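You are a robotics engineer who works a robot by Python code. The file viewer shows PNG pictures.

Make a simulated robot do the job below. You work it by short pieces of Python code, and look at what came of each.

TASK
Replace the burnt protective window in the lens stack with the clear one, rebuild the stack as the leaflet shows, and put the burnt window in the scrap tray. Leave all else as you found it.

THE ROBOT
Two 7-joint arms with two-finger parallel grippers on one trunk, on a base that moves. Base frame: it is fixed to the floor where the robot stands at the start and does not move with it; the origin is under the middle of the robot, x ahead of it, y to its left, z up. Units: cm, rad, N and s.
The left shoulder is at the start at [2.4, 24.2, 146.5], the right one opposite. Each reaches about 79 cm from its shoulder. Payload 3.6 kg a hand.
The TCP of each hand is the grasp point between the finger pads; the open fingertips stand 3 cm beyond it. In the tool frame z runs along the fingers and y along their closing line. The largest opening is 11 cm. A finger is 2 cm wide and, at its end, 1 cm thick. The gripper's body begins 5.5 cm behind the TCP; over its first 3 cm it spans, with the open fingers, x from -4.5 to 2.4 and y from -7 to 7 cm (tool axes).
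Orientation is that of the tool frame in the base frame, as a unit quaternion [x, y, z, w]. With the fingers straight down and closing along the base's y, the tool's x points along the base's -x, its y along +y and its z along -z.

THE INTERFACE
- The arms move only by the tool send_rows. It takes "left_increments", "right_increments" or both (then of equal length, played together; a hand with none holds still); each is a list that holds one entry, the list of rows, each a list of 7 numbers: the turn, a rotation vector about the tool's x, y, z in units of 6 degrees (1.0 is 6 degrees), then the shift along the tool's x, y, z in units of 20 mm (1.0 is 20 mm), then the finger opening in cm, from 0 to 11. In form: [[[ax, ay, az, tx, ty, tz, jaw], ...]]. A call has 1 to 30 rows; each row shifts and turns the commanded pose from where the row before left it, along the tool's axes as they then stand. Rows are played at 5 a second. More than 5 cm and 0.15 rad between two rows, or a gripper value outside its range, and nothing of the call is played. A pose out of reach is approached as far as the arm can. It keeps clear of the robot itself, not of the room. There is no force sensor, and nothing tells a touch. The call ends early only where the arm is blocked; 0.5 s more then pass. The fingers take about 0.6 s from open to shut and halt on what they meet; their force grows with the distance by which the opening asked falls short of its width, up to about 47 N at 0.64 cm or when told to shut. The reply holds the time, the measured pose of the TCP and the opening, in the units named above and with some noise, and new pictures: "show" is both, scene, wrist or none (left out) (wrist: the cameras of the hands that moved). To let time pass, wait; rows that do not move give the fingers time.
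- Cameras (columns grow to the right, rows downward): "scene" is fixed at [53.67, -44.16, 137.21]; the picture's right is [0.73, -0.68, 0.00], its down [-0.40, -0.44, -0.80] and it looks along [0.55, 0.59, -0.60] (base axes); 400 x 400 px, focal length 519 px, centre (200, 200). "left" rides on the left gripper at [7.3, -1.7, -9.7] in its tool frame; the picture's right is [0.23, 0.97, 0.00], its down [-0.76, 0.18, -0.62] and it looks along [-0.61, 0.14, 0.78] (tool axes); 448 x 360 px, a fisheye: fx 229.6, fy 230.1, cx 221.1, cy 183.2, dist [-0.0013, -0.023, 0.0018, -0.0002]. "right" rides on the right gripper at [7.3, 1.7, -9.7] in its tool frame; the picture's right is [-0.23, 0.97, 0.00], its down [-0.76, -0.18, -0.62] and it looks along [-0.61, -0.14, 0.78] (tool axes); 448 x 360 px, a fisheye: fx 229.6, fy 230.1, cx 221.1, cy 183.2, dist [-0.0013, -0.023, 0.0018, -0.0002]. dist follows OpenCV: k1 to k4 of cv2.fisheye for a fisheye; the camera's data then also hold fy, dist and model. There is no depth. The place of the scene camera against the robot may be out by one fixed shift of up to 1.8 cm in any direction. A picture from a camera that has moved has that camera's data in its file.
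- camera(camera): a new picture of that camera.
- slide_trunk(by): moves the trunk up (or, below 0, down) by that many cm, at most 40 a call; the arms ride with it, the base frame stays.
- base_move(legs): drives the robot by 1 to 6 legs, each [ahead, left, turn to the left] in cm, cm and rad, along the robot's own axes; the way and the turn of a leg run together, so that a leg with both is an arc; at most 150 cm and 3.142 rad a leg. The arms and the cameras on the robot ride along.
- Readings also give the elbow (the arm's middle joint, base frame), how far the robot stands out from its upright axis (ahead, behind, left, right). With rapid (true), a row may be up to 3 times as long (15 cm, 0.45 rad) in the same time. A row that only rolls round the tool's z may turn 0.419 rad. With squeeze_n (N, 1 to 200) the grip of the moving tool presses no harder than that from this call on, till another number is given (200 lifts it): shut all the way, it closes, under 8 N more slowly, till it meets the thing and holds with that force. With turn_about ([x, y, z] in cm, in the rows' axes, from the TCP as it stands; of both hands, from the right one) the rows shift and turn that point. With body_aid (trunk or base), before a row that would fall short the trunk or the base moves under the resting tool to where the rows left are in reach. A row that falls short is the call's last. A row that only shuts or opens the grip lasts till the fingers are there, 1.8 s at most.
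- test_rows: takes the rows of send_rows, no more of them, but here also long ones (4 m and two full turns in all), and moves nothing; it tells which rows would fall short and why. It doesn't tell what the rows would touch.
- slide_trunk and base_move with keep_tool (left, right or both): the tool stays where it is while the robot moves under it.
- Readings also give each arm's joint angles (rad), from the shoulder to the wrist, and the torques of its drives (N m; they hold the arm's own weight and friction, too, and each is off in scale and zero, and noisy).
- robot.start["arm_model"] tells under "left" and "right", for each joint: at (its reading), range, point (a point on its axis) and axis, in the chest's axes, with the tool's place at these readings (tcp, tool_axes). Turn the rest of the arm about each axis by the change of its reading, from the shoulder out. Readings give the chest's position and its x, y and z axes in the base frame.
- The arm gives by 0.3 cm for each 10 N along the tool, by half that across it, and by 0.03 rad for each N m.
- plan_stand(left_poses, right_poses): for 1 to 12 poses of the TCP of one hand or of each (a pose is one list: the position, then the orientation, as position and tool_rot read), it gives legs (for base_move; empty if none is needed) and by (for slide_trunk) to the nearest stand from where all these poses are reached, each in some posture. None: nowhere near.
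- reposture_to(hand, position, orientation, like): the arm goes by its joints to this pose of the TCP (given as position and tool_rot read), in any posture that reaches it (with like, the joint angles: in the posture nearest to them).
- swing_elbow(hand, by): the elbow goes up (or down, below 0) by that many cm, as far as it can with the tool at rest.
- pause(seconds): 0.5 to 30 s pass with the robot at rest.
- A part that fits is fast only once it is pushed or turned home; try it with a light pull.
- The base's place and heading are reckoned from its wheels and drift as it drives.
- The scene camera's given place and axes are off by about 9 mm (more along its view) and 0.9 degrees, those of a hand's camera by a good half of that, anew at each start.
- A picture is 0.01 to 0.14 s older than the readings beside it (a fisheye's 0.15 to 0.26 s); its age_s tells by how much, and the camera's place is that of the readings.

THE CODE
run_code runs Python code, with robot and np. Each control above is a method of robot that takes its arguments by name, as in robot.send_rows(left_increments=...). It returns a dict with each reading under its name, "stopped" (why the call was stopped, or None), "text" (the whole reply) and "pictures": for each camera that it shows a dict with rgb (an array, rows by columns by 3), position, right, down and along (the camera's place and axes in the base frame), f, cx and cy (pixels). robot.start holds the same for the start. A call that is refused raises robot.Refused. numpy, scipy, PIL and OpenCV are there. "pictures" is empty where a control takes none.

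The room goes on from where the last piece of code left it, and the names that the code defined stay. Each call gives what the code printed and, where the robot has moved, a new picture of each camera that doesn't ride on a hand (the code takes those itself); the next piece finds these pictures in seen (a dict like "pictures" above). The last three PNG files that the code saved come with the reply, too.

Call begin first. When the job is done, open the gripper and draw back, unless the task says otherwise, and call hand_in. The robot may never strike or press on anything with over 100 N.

Request:
begin()

```text
The code runs in /workdir/runs/start0.
time_s: 0.0
left_position: [37.93, 15.84, 95.17]
left_tool_rot: [0.0, 1.0, 0.0, 0.0]
left_grip_width: 11.0
left_joint angles: [0.152, -0.07, -0.183, 1.452, 0.599, -1.96, 0.831]
left_joint torques: [8.57, -2.68, 0.15, 5.7, -0.06, 0.01, -0.06]
left_elbow: [9.77, 21.54, 116.3]
right_position: [38.31, -15.23, 104.02]
right_tool_rot: [0.001, 1.0, 0.0, 0.0]
right_grip_width: 11.02
right_joint angles: [1.143, 0.597, -1.765, 1.71, -2.428, 1.429, -2.318]
right_joint torques: [12.35, 0.6, 5.6, 2.74, -0.11, 0.06, 0.05]
right_elbow: [26.84, -39.16, 134.56]
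trunk travel left (down, up): [-57.9, 18.4]
robot x, y, heading: [-0.17, -0.42, -0.001]
stands out: [44.2, 27.0, 29.9, 46.2]
chest position: [0.38, 0.01, 146.53]
chest axes: [[0.9999, 0.0, -0.0102], [0.0, 1.0, 0.0001], [0.0102, -0.0001, 0.9999]]
at 0 s; pictures: scene
```

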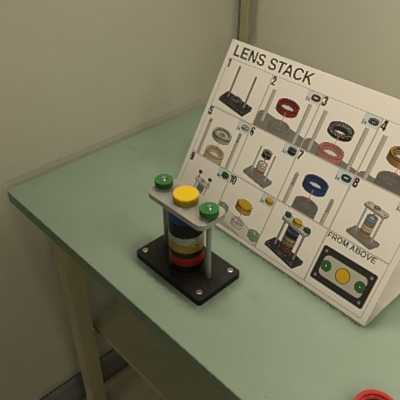

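```python
from PIL import Image
import cv2, json
print({k:(v if k not in('pictures',) else None) for k,v in robot.start.items()})
def save(p,name,s=2):
    im=Image.fromarray(p['rgb']); im=im.resize((int(im.width*s),int(im.height*s)),Image.LANCZOS); im.save(name)
for c in ['scene','left','right']:
    r=robot.camera(camera=c)
    p=r['pictures'][c]
    print({k:v for k,v in p.items() if k!='rgb'})
    save(p,c+'.png',2.5)
```

```text
{'stopped': None, 'text': 'time_s: 0.0\nleft_position: [37.93, 15.84, 95.17]\nleft_tool_rot: [0.0, 1.0, 0.0, 0.0]\nleft_grip_width: 11.0\nleft_joint angles: [0.152, -0.07, -0.183, 1.452, 0.599, -1.96, 0.831]\nleft_joint torques: [8.57, -2.68, 0.15, 5.7, -0.06, 0.01, -0.06]\nleft_elbow: [9.77, 21.54, 116.3]\nright_position: [38.31, -15.23, 104.02]\nright_tool_rot: [0.001, 1.0, 0.0, 0.0]\nright_grip_width: 11.02\nright_joint angles: [1.143, 0.597, -1.765, 1.71, -2.428, 1.429, -2.318]\nright_joint torques: [12.35, 0.6, 5.6, 2.74, -0.11, 0.06, 0.05]\nright_elbow: [26.84, -39.16, 134.56]\ntrunk travel left (down, up): [-57.9, 18.4]\nrobot x, y, heading: [-0.17, -0.42, -0.001]\nstands out: [44.2, 27.0, 29.9, 46.2]\nchest position: [0.38, 0.01, 146.53]\nchest axes: [[0.9999, 0.0, -0.0102], [0.0, 1.0, 0.0001], [0.0102, -0.0001, 0.9999]]', 'time_s': 0.0, 'left_position': [37.93, 15.84, 95.17], 'left_tool_rot': [0.0, 1.0, 0.0, 0.0], 'left_grip_width': 11.0, 'left_joint angles': [0.152, -0.07, -0.183, 1.452, 0.599, -1.96, 0.831], 'left_joint torques': [8.57, -2.68, 0.15, 5.7, -0.06, 0.01, -0.06], 'left_elbow': [9.77, 21.54, 116.3], 'right_position': [38.31, -15.23, 104.02], 'right_tool_rot': [0.001, 1.0, 0.0, 0.0], 'right_grip_width': 11.02, 'right_joint angles': [1.143, 0.597, -1.765, 1.71, -2.428, 1.429, -2.318], 'right_joint torques': [12.35, 0.6,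 5.6, 2.74, -0.11, 0.06, 0.05], 'right_elbow': [26.84, -39.16, 134.56], 'trunk travel left (down, up)': [-57.9, 18.4], 'robot x, y, heading': [-0.17, -0.42, -0.001], 'stands out': [44.2, 27.0, 29.9, 46.2], 'chest position': [0.38, 0.01, 146.53], 'chest axes': [[0.9999, 0.0, -0.0102], [0.0, 1.0, 0.0001], [0.0102, -0.0001, 0.9999]], 'pictures': None, 'arm_model': {'left': {'at': [0.15202, -0.06929, -0.18361, 1.45211, 0.59882, -1.95913, 0.83078], 'range': [[-1.15192, 2.96706], [-0.40143, 2.56563], [-2.56563, 2.56563], [0.03491, 2.51327], [-2.86234, 2.86234], [-2.86234, 2.86234], [-3.00197, 3.00197]], 'point': [[1.95, 17.38, 0.02], [1.95, 24.18, 0.02], [3.37, 23.53, -9.21], [9.5, 21.49, -30.27], [18.64, 19.61, -32.78], [37.85, 15.91, -31.92], [37.91, 15.91, -37.42]], 'axis': [[0.0, -1.0, 0.0001], [0.9884, 0.0, 0.1517], [-0.1513, 0.0692, 0.9861], [-0.1908, -0.9808, 0.0396], [-0.981, 0.1891, -0.0437], [-0.6444, -0.584, 0.4937], [-0.0101, 0.0, 1.0]], 'slides': [False, False, False, False, False, False, False], 'tcp': [38.05, 15.9, -50.92], 'tool_axes': [[-1.0, 0.0, -0.0101], [0.0, 1.0, 0.0], [0.0101, 0.0, -1.0]]}, 'right': {'at': [1.14284, 0.5969, -1.76453, 1.71007, -2.42723, 1.43012, -2.31832], 'range': [[-1.15192, 2.96706], [-0.40143, 2.56563], [-2.56563, 2.56563], [0.03491, 2.51327], [-2.86234, 2.86234], [-2.86234, 2.86234], [-3.00197, 3.00197]], 'point': [[1.95, -17.36, 0.03], [1.95, -24.16, 0.03], [8.99, -29.42, -3.18], [26.66, -39.33, -11.85], [31.9, -32.5, -16.25], [38.04, -15.23, -23.15], [38.09, -15.23, -28.65]], 'axis': [[0.0, -1.0, 0.0001], [-0.4147, -0.0001, -0.91], [0.7527, -0.562, -0.3429], [0.5054, 0.1593, 0.8481], [0.3135, 0.8818, -0.3524], [-0.6299, 0.5887, -0.5066], [0.0099, -0.0003, -1.0]], 'slides': [False, False, False, False, False, False, False], 'tcp': [38.22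, -15.24, -42.15], 'tool_axes': [[-1.0, 0.0003, -0.01], [0.0003, 1.0, -0.0003], [0.0099, -0.0003, -1.0]]}}}
{'position': array([ 53.67, -44.16, 137.21]), 'right': array([ 0.7348, -0.6783,  0.    ]), 'down': array([-0.4036, -0.4373, -0.8037]), 'along': array([ 0.5451,  0.5905, -0.5951]), 'f': 519.1, 'cx': 200.0, 'cy': 200.0, 'age_s': 0.037}
{'position': array([ 30.71,  14.23, 104.9 ]), 'right': array([-0.2283,  0.9736, -0.0012]), 'down': array([0.7615, 0.1793, 0.6228]), 'along': array([ 0.6066,  0.1412, -0.7824]), 'f': 229.6, 'cx': 221.1, 'cy': 183.2, 'fy': 230.1, 'dist': array([-0.0013, -0.023 ,  0.0018, -0.0002]), 'model': 'fisheye', 'age_s': 0.187}
{'position': array([ 31.03, -13.41, 113.66]), 'right': array([ 0.2273,  0.9739, -0.0013]), 'down': array([ 0.7621, -0.177 ,  0.6228]), 'along': array([ 0.6062, -0.1425, -0.7824]), 'f': 229.6, 'cx': 221.1, 'cy': 183.2, 'fy': 230.1, 'dist': array([-0.0013, -0.023 ,  0.0018, -0.0002]), 'model': 'fisheye', 'age_s': 0.172}
at 0 s; pictures: scene.png, left.png, right.png
```

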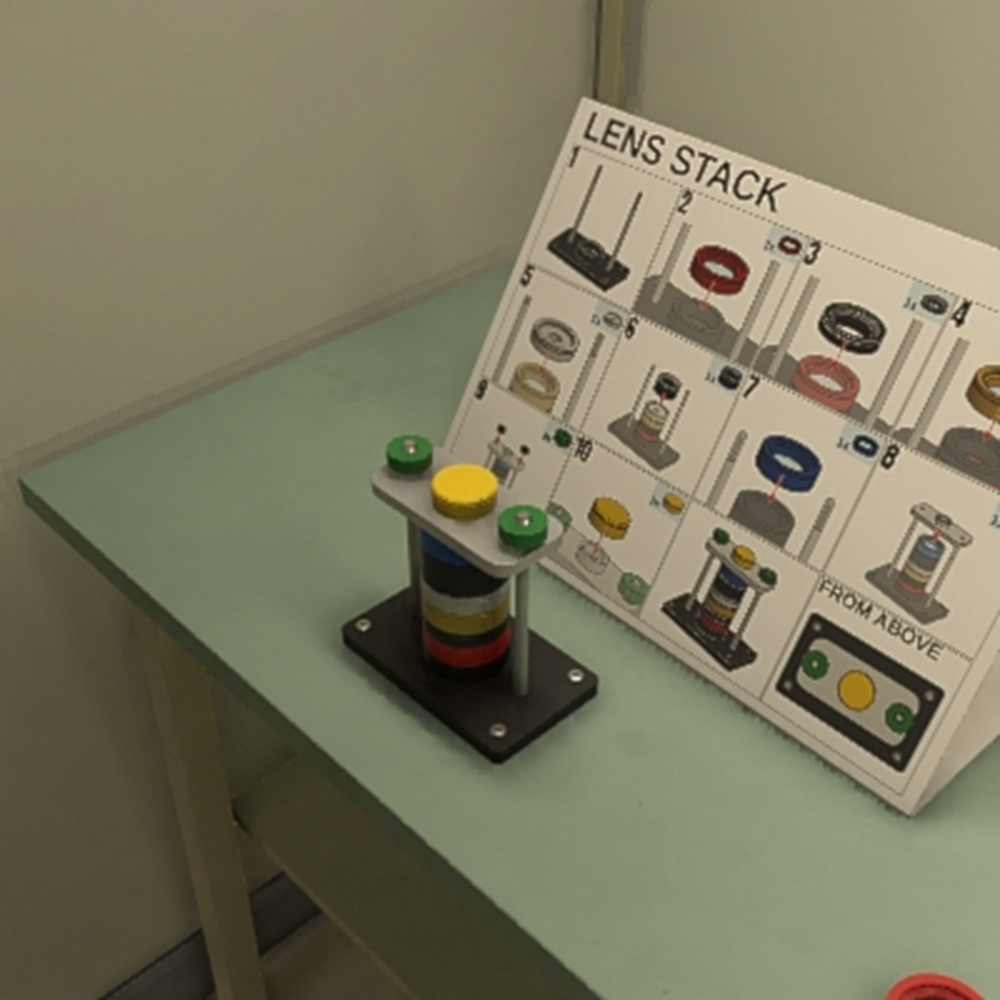

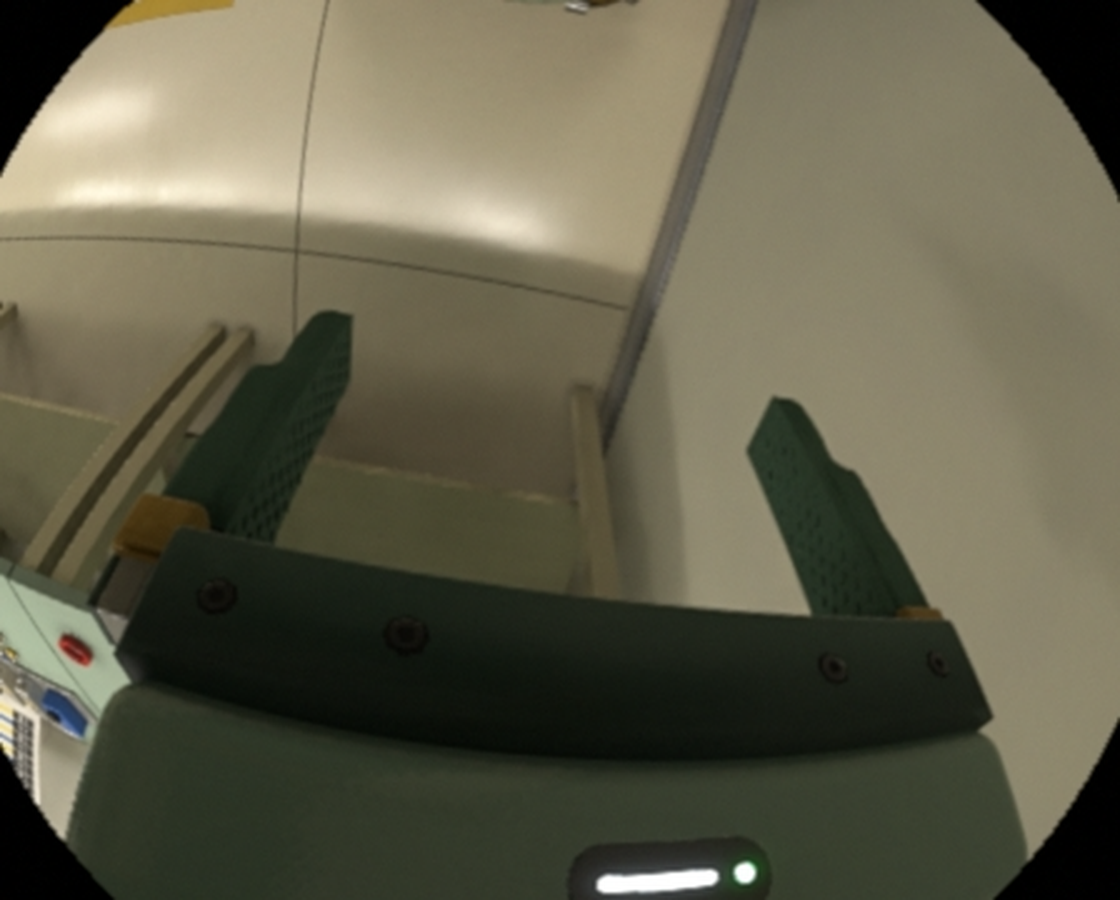

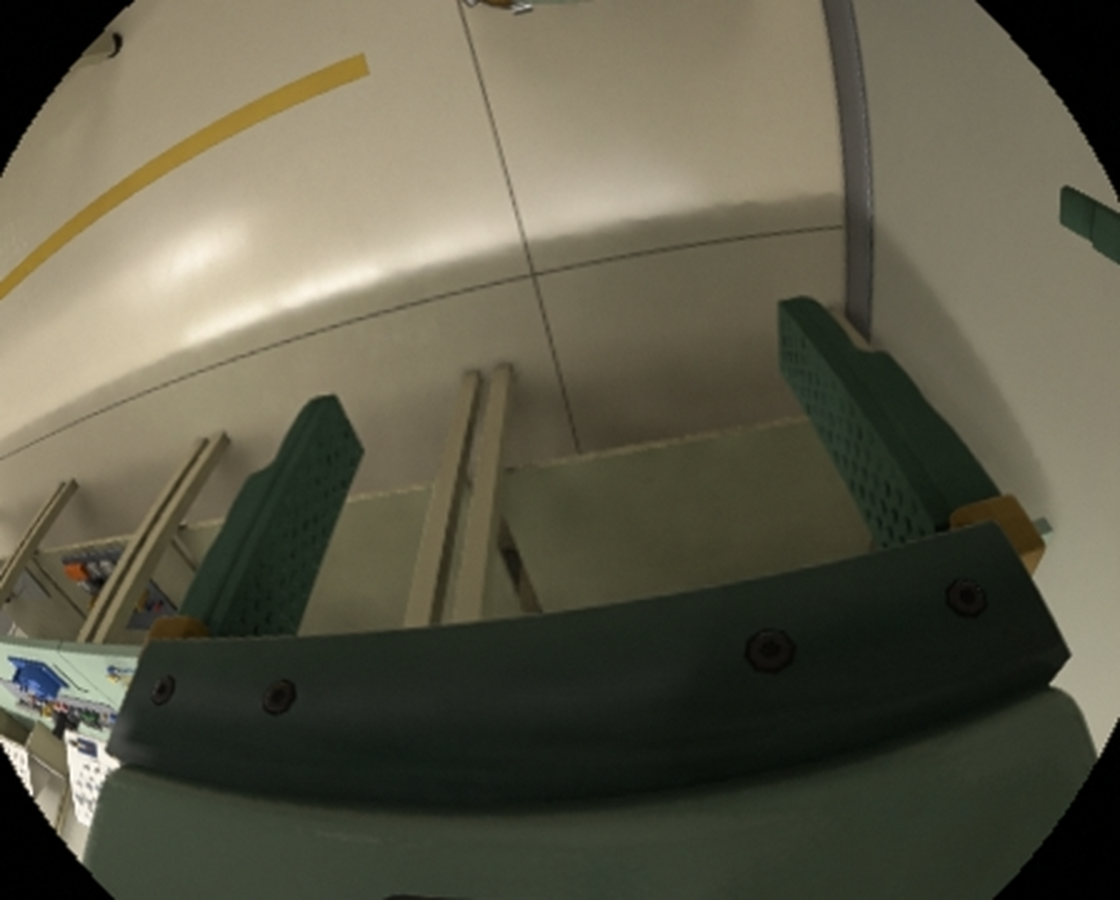

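```python
import time
from scipy.spatial.transform import Rotation as Rot
np.set_printoptions(precision=2,suppress=True)
def ray(p,u,v):
    if p.get('model')=='fisheye':
        K=np.array([[p['f'],0,p['cx']],[0,p['fy'],p['cy']],[0,0,1.]])
        x=(u-p['cx'])/p['f']; y=(v-p['cy'])/p['fy']; rd=np.hypot(x,y); th=rd; k=p['dist']
        for _ in range(20):
            th=th-(th*(1+k[0]*th**2+k[1]*th**4+k[2]*th**6+k[3]*th**8)-rd)/(1+3*k[0]*th**2+5*k[1]*th**4+7*k[2]*th**6+9*k[3]*th**8)
        d=np.array([np.sin(th)*x/max(rd,1e-9),np.sin(th)*y/max(rd,1e-9),np.cos(th)])
    else:
        d=np.array([(u-p['cx'])/p['f'],(v-p['cy'])/p['f'],1.])
    w=d[0]*np.array(p['right'])+d[1]*np.array(p['down'])+d[2]*np.array(p['along'])
    return w/np.linalg.norm(w)
def proj(p,X):
    X=np.asarray(X,float); D=X-np.array(p['position'])
    x=D@np.array(p['right']); y=D@np.array(p['down']); z=D@np.array(p['along'])
    if p.get('model')=='fisheye':
        r=np.hypot(x,y); th=np.arctan2(r,z); k=p['dist']
        td=th*(1+k[0]*th**2+k[1]*th**4+k[2]*th**6+k[3]*th**8)
        return np.stack([p['cx']+p['f']*td*x/np.maximum(r,1e-9),p['cy']+p['fy']*td*y/np.maximum(r,1e-9)],-1)
    return np.stack([p['cx']+p['f']*x/z,p['cy']+p['f']*y/z],-1)
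def onz(p,u,v,z):
    d=ray(p,u,v); o=np.array(p['position']); return o+d*(z-o[2])/d[2]
def tri(obs):
    A=np.zeros((3,3));b=np.zeros(3)
    for p,u,v in obs:
        d=ray(p,u,v);M=np.eye(3)-np.outer(d,d);A+=M;b+=M@np.array(p['position'])
    X=np.linalg.solve(A,b)
    return X,[np.round(proj(p,X)-np.array([u,v]),1) for p,u,v in obs]
S0=robot.camera(camera='scene')['pictures']['scene']
for z in (85,90,95,100):
    print(z,[onz(S0,u/2.5,v/2.5,z) for u,v in [(20,482),(600,998),(470,680),(912,815),(935,990),(500,262)]])
def crop(p,name,box,s=6):
    im=Image.fromarray(p['rgb']).crop(box); im=im.resize((int(im.width*s),int(im.height*s)),Image.BICUBIC); im.save(name)
crop(S0,'a.png',(120,160,260,320),7)
crop(S0,'b.png',(170,30,400,330),4)
```

```text
85 [array([78.61, 31.61, 85.  ]), array([ 79.49, -22.75,  85.  ]), array([88.56, -3.85, 85.  ]), array([ 98.63, -26.39,  85.  ]), array([ 90.8 , -32.65,  85.  ]), array([125.87,  34.05,  85.  ])]
90 [array([76.22, 24.35, 90.  ]), array([ 77.02, -24.8 ,  90.  ]), array([85.22, -7.71, 90.  ]), array([ 94.32, -28.09,  90.  ]), array([ 87.24, -33.76,  90.  ]), array([118.96,  26.56,  90.  ])]
95 [array([73.83, 17.1 , 95.  ]), array([ 74.55, -26.85,  95.  ]), array([ 81.87, -11.57,  95.  ]), array([ 90.02, -29.79,  95.  ]), array([ 83.69, -34.86,  95.  ]), array([112.04,  19.07,  95.  ])]
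100 [array([ 71.44,   9.84, 100.  ]), array([ 72.07, -28.9 , 100.  ]), array([ 78.53, -15.43, 100.  ]), array([ 85.71, -31.49, 100.  ]), array([ 80.13, -35.96, 100.  ]), array([105.13,  11.58, 100.  ])]
at 0 s; pictures: a.png, b.png
```

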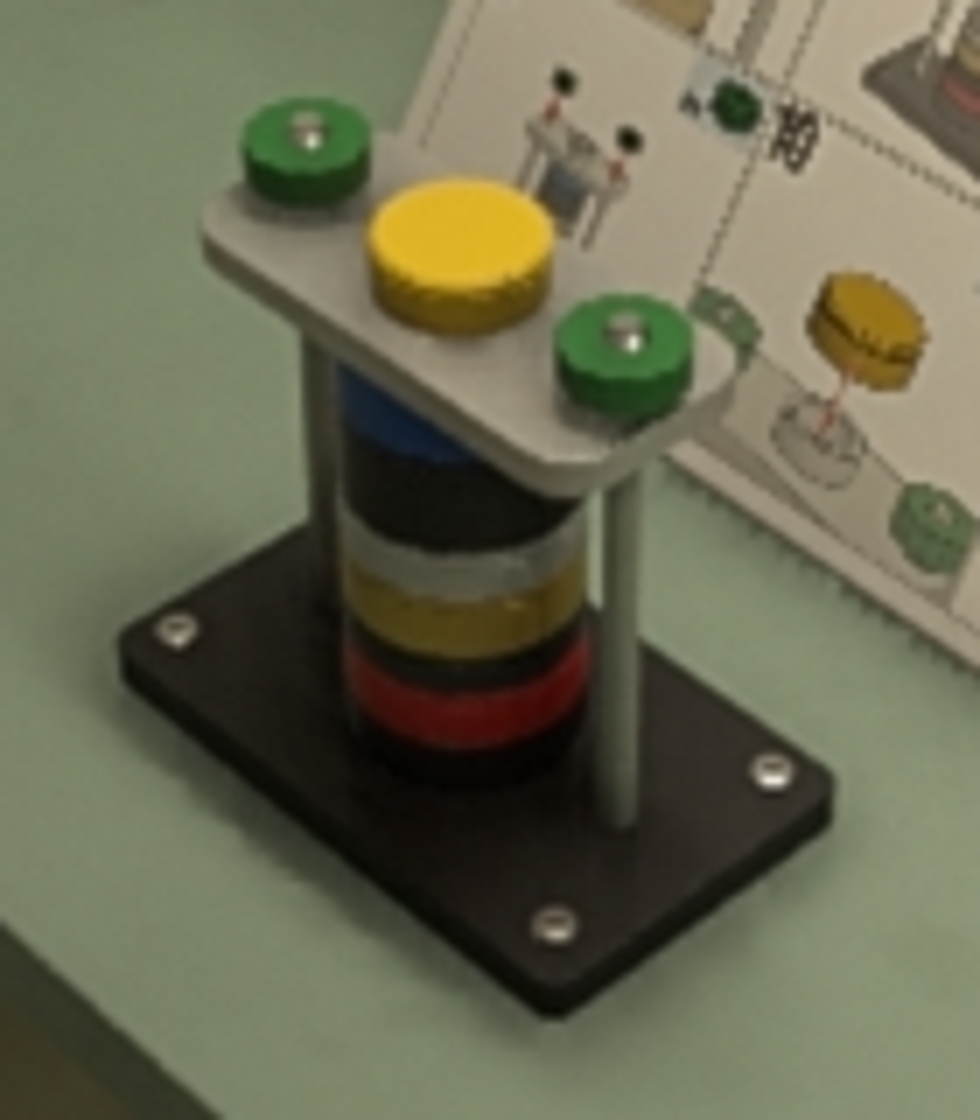

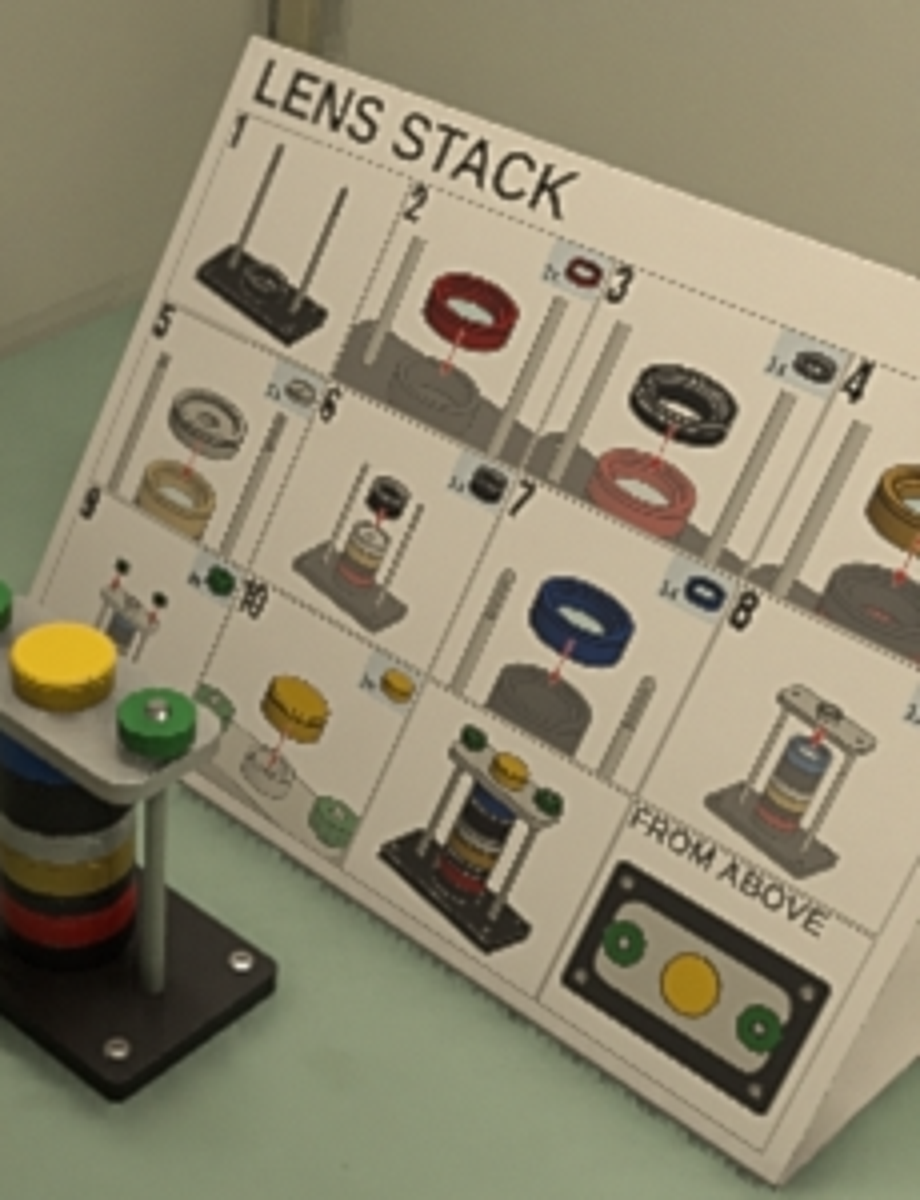

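```python
last=robot.start
cmd={}
jaw={'left':11.,'right':11.}
def meas(h,r=None):
    r=r or last
    return np.array(r[h+'_position'],float),Rot.from_quat(r[h+'_tool_rot'])
def sync(h): cmd[h]=meas(h)
sync('left');sync('right')
DOWN=Rot.from_quat([0,1,0,0])
def ori(yaw=0,pitch=0,roll=0):
    # yaw about base z; pitch>0: fingers lean forward (along yawed +x)
    return Rot.from_euler('z',yaw,degrees=True)*Rot.from_euler('y',-pitch,degrees=True)*Rot.from_euler('x',roll,degrees=True)*DOWN
def mkrows(p0,R0,p1,R1,j,step=2.5,astep=0.12,n=None):
    p1=np.array(p1,float)
    rv=(R0.inv()*R1).as_rotvec()
    if n is None: n=max(1,int(np.ceil(max(np.linalg.norm(p1-p0)/step,np.linalg.norm(rv)/astep)-1e-6)))
    rows=[];R=R0
    for i in range(n):
        t=R.inv().apply((p1-p0)/n)
        rows.append([*(np.degrees(rv/n)/6),*(t/2),float(j)])
        R=R*Rot.from_rotvec(rv/n)
    return [[float(x) for x in r] for r in rows]
def send(h,rows,**kw):
    global last
    for i in range(0,len(rows),30):
        last=robot.send_rows(**{h+'_increments':[rows[i:i+30]]},**kw)
        if last['stopped']:
            print('STOPPED',last['stopped']); return False
    return True
def rep(h):
    p,R=meas(h); cp,cR=cmd[h]
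    print(h,'t',last['time_s'],'pos',p,'err',p-cp,'aerr(deg)',np.degrees((R*cR.inv()).as_rotvec()),'grip',last[h+'_grip_width'],'q',np.array(last[h+'_joint angles']))
def go(h,p=None,R=None,j=None,step=2.5,astep=0.12,quiet=False,n=None,**kw):
    p0,R0=cmd[h]
    p=p0 if p is None else np.array(p,float); R=R0 if R is None else R
    if j is not None: jaw[h]=j
    ok=send(h,mkrows(p0,R0,p,R,jaw[h],step,astep,n),**kw)
    cmd[h]=(p,R)
    if not quiet or not ok: rep(h)
    if not ok:
        print(last['text']); sync(h)
    return ok
def test(h,p,R):
    p0,R0=cmd[h]
    r=robot.test_rows(**{h+'_increments':[mkrows(p0,R0,p,R,jaw[h],step=5,astep=0.15)[:30]]})
    print(r['text'])
def cam(c):
    return robot.camera(camera=c)['pictures'][c]
def show(p,name,s=2.5,flip=True,box=None):
    im=Image.fromarray(p['rgb'])
    if box: im=im.crop(box)
    im=im.resize((int(im.width*s),int(im.height*s)),Image.BICUBIC)
    if flip and p.get('model')=='fisheye': im=im.rotate(180)
    im.save(name)
test('right',[50,-15,125],ori(0,30))
test('left',[48,16,125],ori(0,30))
```

```text
every row is in reach
every row is in reach
at 0 s; pictures: scene
```

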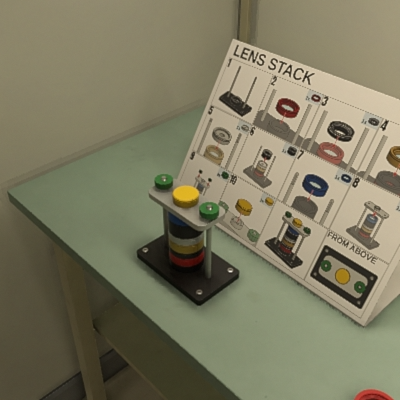

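```python
go('right',[50,-15,125],ori(0,30))
go('left',[48,16,125],ori(0,30))
L1=cam('left');R1=cam('right')
show(L1,'left.png');show(R1,'right.png')
print(last['text'])
```

```text
right t 2.5 pos [ 50.09 -15.07 125.04] err [ 0.09 -0.07  0.04] aerr(deg) [-0.03  0.2   0.11] grip 11.02 q [ 1.54  0.67 -1.68  1.91 -2.62  1.56 -2.26]
left t 5.7 pos [ 47.96  15.86 125.02] err [-0.04 -0.14  0.02] aerr(deg) [ 0.03 -0.02 -0.11] grip 11.0 q [ 0.48 -0.18 -0.14  2.    0.84 -2.57  1.1 ]
time_s: 5.7
left_position: [47.96, 15.86, 125.02]
left_tool_rot: [0.001, 0.966, 0.0, 0.259]
left_grip_width: 11.0
left_joint angles: [0.478, -0.176, -0.145, 1.998, 0.841, -2.567, 1.096]
left_joint torques: [11.06, -2.42, -0.33, 4.38, -0.18, 0.28, -0.01]
left_elbow: [18.77, 18.09, 120.58]
right_position: [50.06, -15.04, 125.05]
right_tool_rot: [-0.001, 0.966, 0.0, 0.257]
right_grip_width: 11.02
right_joint angles: [1.538, 0.665, -1.681, 1.906, -2.618, 1.56, -2.258]
right_joint torques: [14.07, -0.06, 6.73, 1.17, -0.46, -0.16, 0.02]
right_elbow: [28.55, -41.03, 144.93]
left joints allow a turn about the tool's z of: [4.712, 0.0]
trunk travel left (down, up): [-57.9, 18.4]
robot x, y, heading: [-0.17, -0.42, -0.001]
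stands out: [52.4, 27.0, 30.4, 47.5]
chest position: [0.46, 0.01, 146.57]
chest axes: [[0.9999, 0.0, -0.0101], [0.0, 1.0, 0.0], [0.0101, 0.0, 0.9999]]
at 6 s; pictures: scene, left.png, right.png
```

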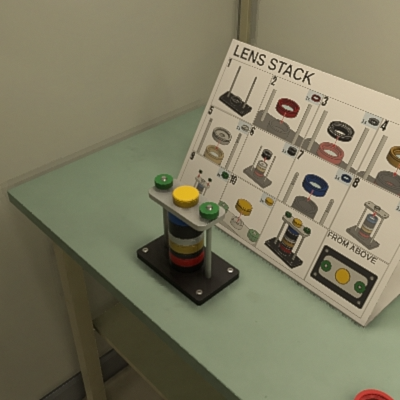

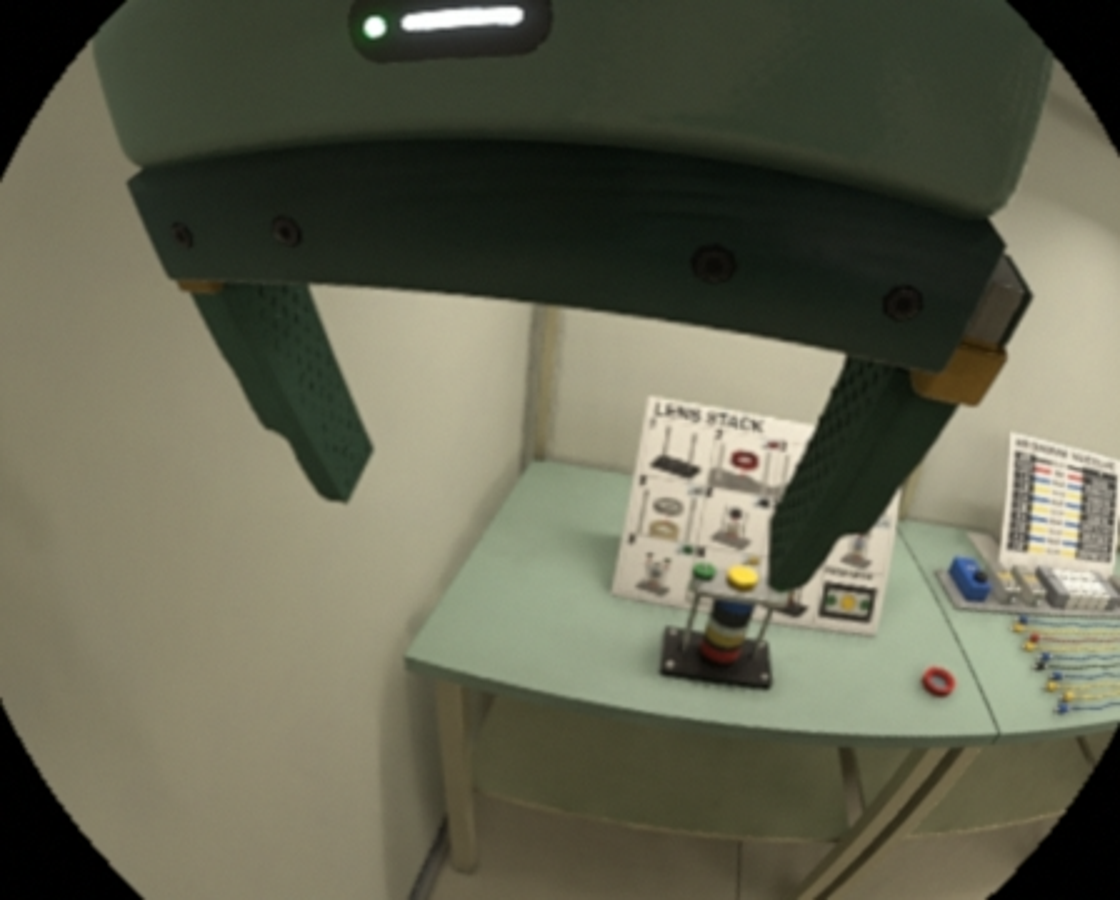

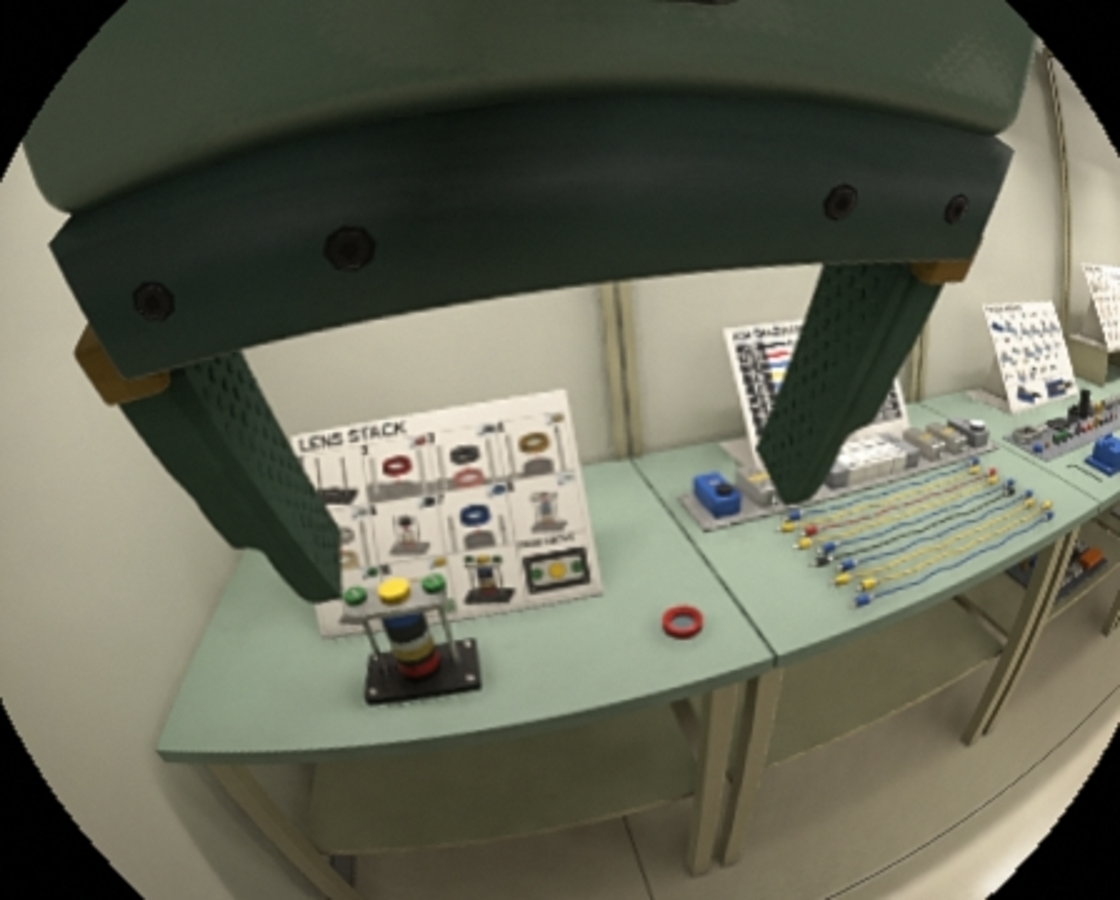

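```python
def F(p,x,y,s=2.5): return (p,448-x/s,360-y/s)
def Sx(p,x,y,s=2.5): return (p,x/s,y/s)
print('yellow',tri([F(L1,742,574),F(R1,394,586),Sx(S0,464,484)]))
print('ring',tri([F(L1,938,679),F(R1,682,618)]))
print('corner L',tri([F(L1,406,655),F(R1,157,750),Sx(S0,20,482)]))
print('corner R',tri([F(L1,997,735),F(R1,775,657)]))
print('leaflet BR',tri([F(L1,875,634),F(R1,603,594),Sx(S0,912,815)]))
print('leaflet BL',tri([F(L1,612,594),F(R1,322,636)]))
print('leaflet TL',tri([F(L1,650,397),Sx(S0,583,98)]))
print('base FR',tri([F(L1,771,683),F(R1,481,683),Sx(S0,499,753)]))
print('base FL',tri([F(L1,660,670),F(R1,366,698),Sx(S0,342,630)]))
go('right',[50,-25,135],ori(-50,35))
R2=cam('right');show(R2,'right.png')
```

```text
yellow (array([92.51,  0.52, 94.57]), [array([-1. , -0.9]), array([ 1.7, -0.1]), array([ 1.8, -0.3])])
ring (array([ 92.82, -33.28,  81.26]), [array([ 0.1, -1.1]), array([0.4, 1.1])])
corner L (array([80.55, 36.29, 82.01]), [array([-0.7, -1.3]), array([ 0.9, -0.4]), array([ 1.8, -1.9])])
corner R (array([ 82.81, -41.76,  79.74]), [array([ 0. , -1.1]), array([0.4, 1.1])])
leaflet BR (array([102.15, -25.01,  81.02]), [array([-0. , -1.6]), array([0.6, 1.4]), array([ 0.3, -0.4])])
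leaflet BL (array([102.83,  15.35,  81.18]), [array([ 0. , -0.2]), array([0.1, 0.2])])
leaflet TL (array([116.06,  15.25, 106.79]), [array([0. , 0.8]), array([-0.2,  1.8])])
base FR (array([88.5 , -6.71, 81.65]), [array([-0.7, -1.8]), array([1.3, 0.4]), array([ 1.8, -1.6])])
base FL (array([88.05,  7.38, 81.95]), [array([-0.9, -0.8]), array([ 1.2, -0.6]), array([ 1.8, -1.4])])
right t 7.6 pos [ 49.93 -24.96 134.98] err [-0.07  0.04 -0.02] aerr(deg) [ 0.05  0.27 -0.18] grip 11.02 q [ 1.94  0.65 -1.9   1.82 -2.56  2.03 -1.82]
at 8 s; pictures: scene, right.png
```

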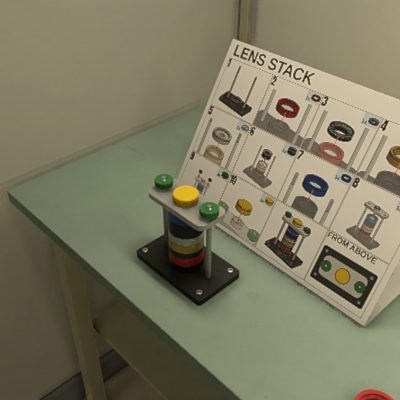

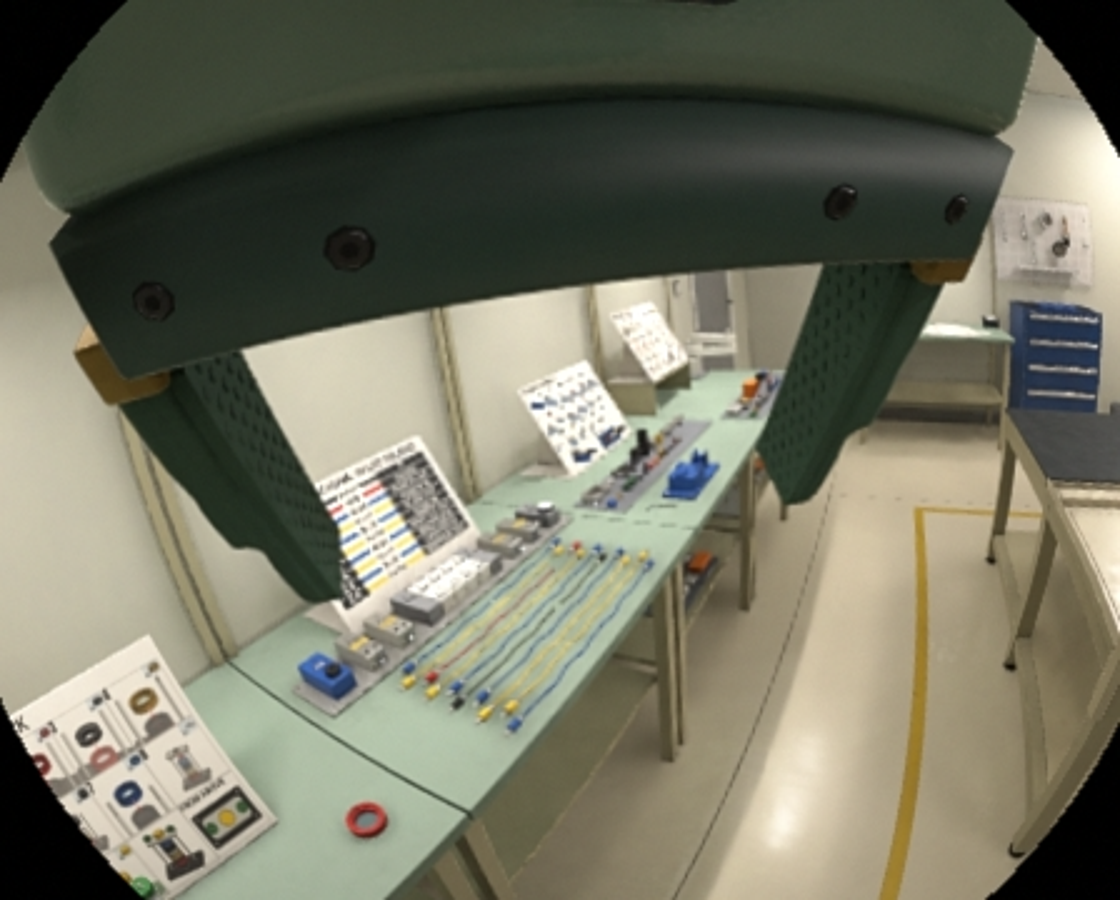

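```python
test('right',[35,-45,135],ori(-100,35))
go('right',[35,-45,135],ori(-100,35))
R3=cam('right');show(R3,'right.png')
```

```text
every row is in reach
right t 10.2 pos [ 35.14 -44.99 134.88] err [ 0.14  0.01 -0.12] aerr(deg) [-0.02  0.24 -0.03] grip 11.02 q [ 2.29  1.17 -2.28  2.05 -2.69  2.48 -1.63]
at 10 s; pictures: scene, right.png
```

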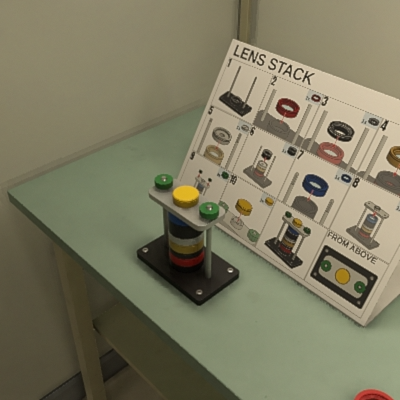

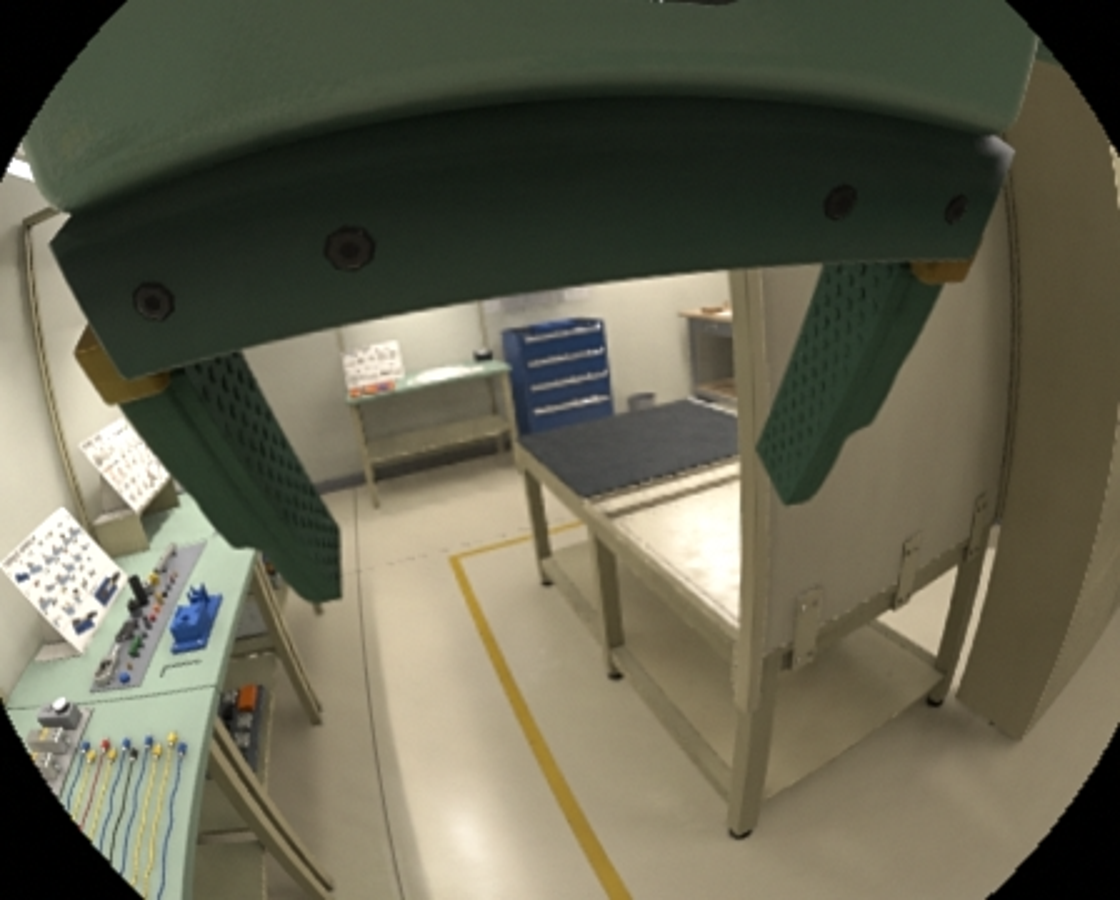

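```python
go('right',[48,-20,130],ori(0,10))
go('left',[46,12,125],ori(0,10))
last=robot.base_move(legs=[[35,0,0]])
print(last['text'])
sync('left');sync('right')
L1=cam('left');R1=cam('right')
show(L1,'left.png');show(R1,'right.png')
```

```text
right t 13.7 pos [ 48.   -19.97 129.82] err [ 0.    0.03 -0.18] aerr(deg) [-0.26  0.02  0.32] grip 11.02 q [ 1.8   0.72 -1.81  1.77 -2.06  1.63 -2.59]
STOPPED stopped in row 1 (left hand): the arm was blocked; the commanded pose is now the measured one
left t 15.5 pos [ 48.15  15.7  124.83] err [ 2.15  3.7  -0.17] aerr(deg) [  0.12 -19.91  -0.1 ] grip 11.0 q [ 0.78  0.47 -0.74  1.99  1.37 -2.31  1.71]
time_s: 15.5
left_position: [48.15, 15.7, 124.83]
left_tool_rot: [0.001, 0.966, 0.001, 0.258]
left_grip_width: 11.0
left_joint angles: [0.782, 0.466, -0.745, 1.993, 1.37, -2.307, 1.707]
left_joint torques: [12.91, 0.86, 4.91, 2.76, -0.41, -0.11, 0.0]
left_elbow: [24.3, 36.35, 127.35]
right_position: [48.01, -19.99, 129.86]
right_tool_rot: [-0.003, 0.996, 0.001, 0.086]
right_grip_width: 11.02
right_joint angles: [1.808, 0.726, -1.81, 1.768, -2.058, 1.632, -2.597]
right_joint torques: [14.03, -0.8, 6.65, -0.22, -0.18, -0.02, 0.03]
right_elbow: [27.14, -42.71, 151.63]
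left joints allow a turn about the tool's z of: [4.712, -1.92]
trunk travel left (down, up): [-57.9, 18.5]
robot x, y, heading: [-0.17, -0.41, -0.001]
stands out: [51.4, 27.0, 43.7, 49.9]
chest position: [0.46, 0.08, 146.57]
chest axes: [[0.9999, 0.0001, -0.0103], [-0.0001, 1.0, 0.0002], [0.0103, -0.0002, 0.9999]]
stopped in row 1 (left hand): the arm was blocked; the commanded pose is now the measured one
time_s: 18.1
left_position: [53.14, 15.77, 124.97]
left_tool_rot: [0.001, 0.966, 0.001, 0.258]
left_grip_width: 11.0
left_joint angles: [0.782, 0.464, -0.744, 1.993, 1.37, -2.306, 1.705]
left_joint torques: [12.56, 1.88, 5.13, 2.82, -0.32, -0.05, -0.04]
left_elbow: [28.82, 36.51, 127.4]
right_position: [53.22, -19.94, 129.91]
right_tool_rot: [-0.003, 0.996, 0.001, 0.086]
right_grip_width: 11.02
right_joint angles: [1.808, 0.726, -1.81, 1.768, -2.058, 1.632, -2.597]
right_joint torques: [13.92, -1.08, 6.98, 0.15, -0.2, -0.03, 0.03]
right_elbow: [32.33, -42.83, 151.47]
trunk travel left (down, up): [-57.9, 18.4]
robot x, y, heading: [5.16, -0.24, -0.003]
stands out: [51.5, 30.2, 43.7, 49.9]
chest position: [5.5, -0.09, 146.49]
chest axes: [[0.9999, 0.0009, -0.0103], [-0.0009, 1.0, 0.0002], [0.0103, -0.0002, 0.9999]]
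stopped in leg 1: the robot was blocked; the commanded pose is now the measured one
at 18 s; pictures: scene, left.png, right.png
```

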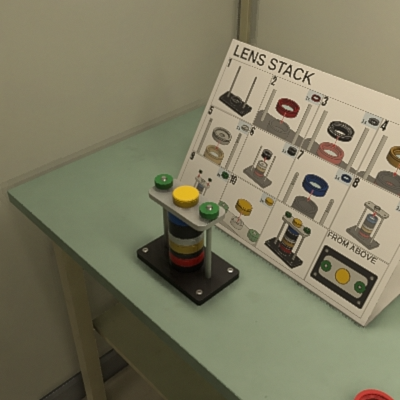

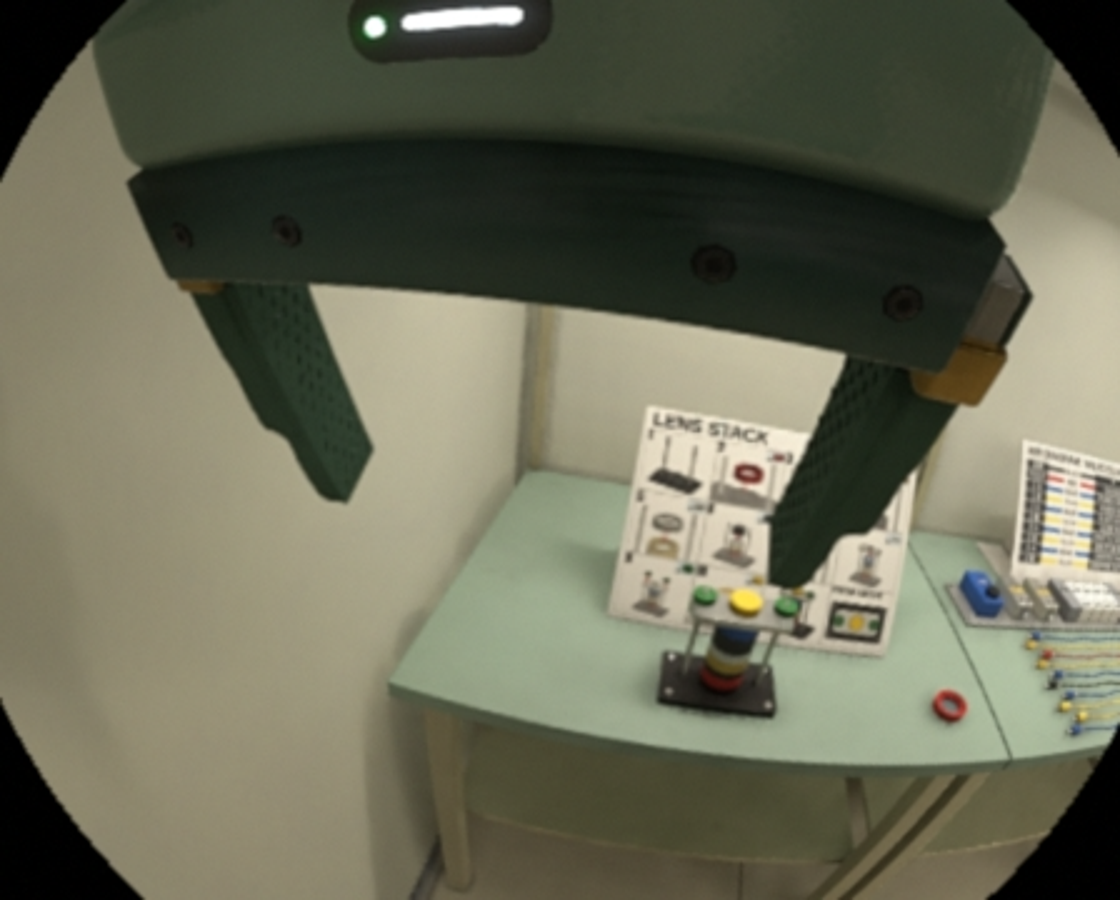

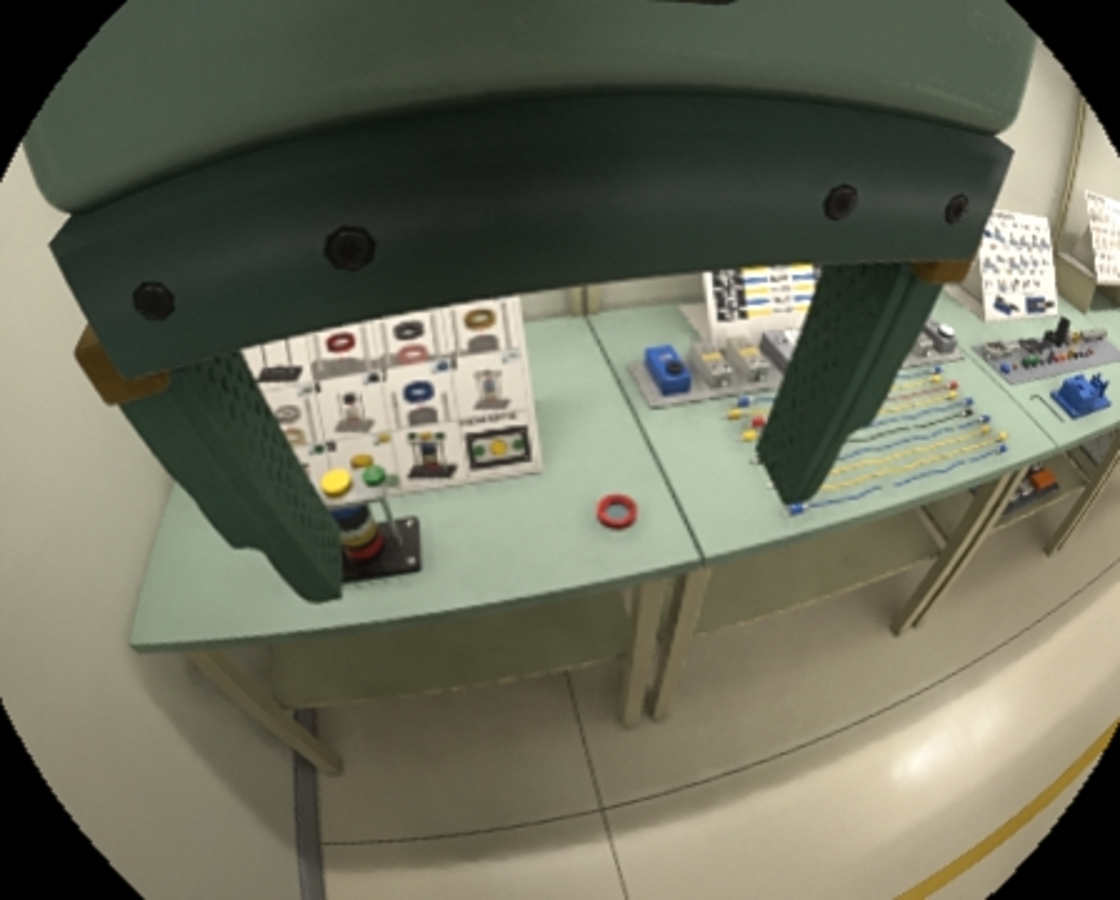

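```python
print('island leg',onz(*F(R3,740,835),0),'pillar',onz(*F(R3,1020,740),0),onz(*F(R3,955,700),0))
print('wall foot',onz(*F(R1,322,850),0),onz(*F(R1,316,720),0))
class Halt(Exception): pass
def go(h,p=None,R=None,j=None,step=2.5,astep=0.12,quiet=False,n=None,**kw):
    p0,R0=cmd[h]
    p=p0 if p is None else np.array(p,float); R=R0 if R is None else R
    if j is not None: jaw[h]=j
    ok=send(h,mkrows(p0,R0,p,R,jaw[h],step,astep,n),**kw)
    cmd[h]=(p,R)
    if not quiet or not ok: rep(h)
    if not ok:
        print(last['text']); sync(h); raise Halt()
def drive(legs,**kw):
    global last
    last=robot.base_move(legs=legs,**kw); sync('left');sync('right')
    print('base',last['robot x, y, heading'],'out',last['stands out'],last['stopped'])
    if last['stopped']: raise Halt()
drive([[0,-12,0]])
print(last['text'])
```

```text
island leg [ -17.67 -103.16    0.  ] pillar [-106.37  -68.83    0.  ] [-105.3   -99.12    0.  ]
wall foot [69.49 41.68  0.  ] [106.28  41.64   0.  ]
base [5.25, -12.13, 0.003] out [51.4, 30.2, 43.6, 50.0] None
time_s: 19.9
left_position: [53.23, 3.67, 124.86]
left_tool_rot: [0.001, 0.966, 0.001, 0.258]
left_grip_width: 11.0
left_joint angles: [0.782, 0.464, -0.744, 1.993, 1.37, -2.306, 1.705]
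left_joint torques: [12.58, 0.73, 5.29, 2.93, -0.4, -0.12, -0.01]
left_elbow: [29.25, 24.32, 127.5]
right_position: [53.07, -32.19, 129.84]
right_tool_rot: [-0.003, 0.996, 0.001, 0.086]
right_grip_width: 11.02
right_joint angles: [1.808, 0.726, -1.81, 1.768, -2.058, 1.632, -2.597]
right_joint torques: [13.83, -0.74, 6.88, 0.01, -0.16, -0.09, 0.05]
right_elbow: [32.11, -54.8, 151.79]
trunk travel left (down, up): [-57.9, 18.4]
robot x, y, heading: [5.25, -12.13, 0.003]
stands out: [51.4, 30.2, 43.6, 50.0]
chest position: [5.6, -12.28, 146.57]
chest axes: [[0.9999, 0.0008, -0.0102], [-0.0008, 1.0, 0.0012], [0.0102, -0.0011, 0.9999]]
at 20 s; pictures: scene
```

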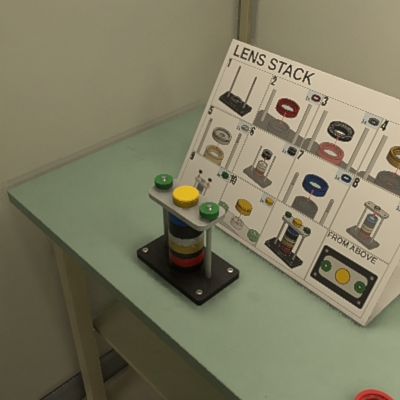

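```python
last=robot.swing_elbow(hand='left',by=-6); sync('left'); print(last['left_elbow'],last['stands out'],last['stopped'])
drive([[35,-3,0]])
p,R=cmd['right']
test('right',[100,-28,135],ori(25,10))
go('right',[100,-28,135],ori(25,10))
R1=cam('right');show(R1,'right.png')
L1=cam('left');show(L1,'left.png')
```

```text
[26.1, 16.03, 122.04] [51.4, 30.2, 34.4, 49.8] None
base [39.79, -14.77, -0.0] out [51.5, 30.4, 34.4, 49.9] None
right hand would fall short: row 2, 3 (row 2: joint 7 at its end (1 is at the shoulder); short by 0.9 cm and 0.035 rad; another posture of the arm reaches the last pose; with body_aid the robot looks for a place from which the rows are in reach)
right t 27.2 pos [ 95.17 -30.62 133.09] err [-4.83 -2.62 -1.91] aerr(deg) [-0.18  0.   -9.78] grip 11.02 q [ 2.02  0.41 -2.14  1.34 -1.56  1.38 -3.02]
at 27 s; pictures: scene, right.png, left.png
```

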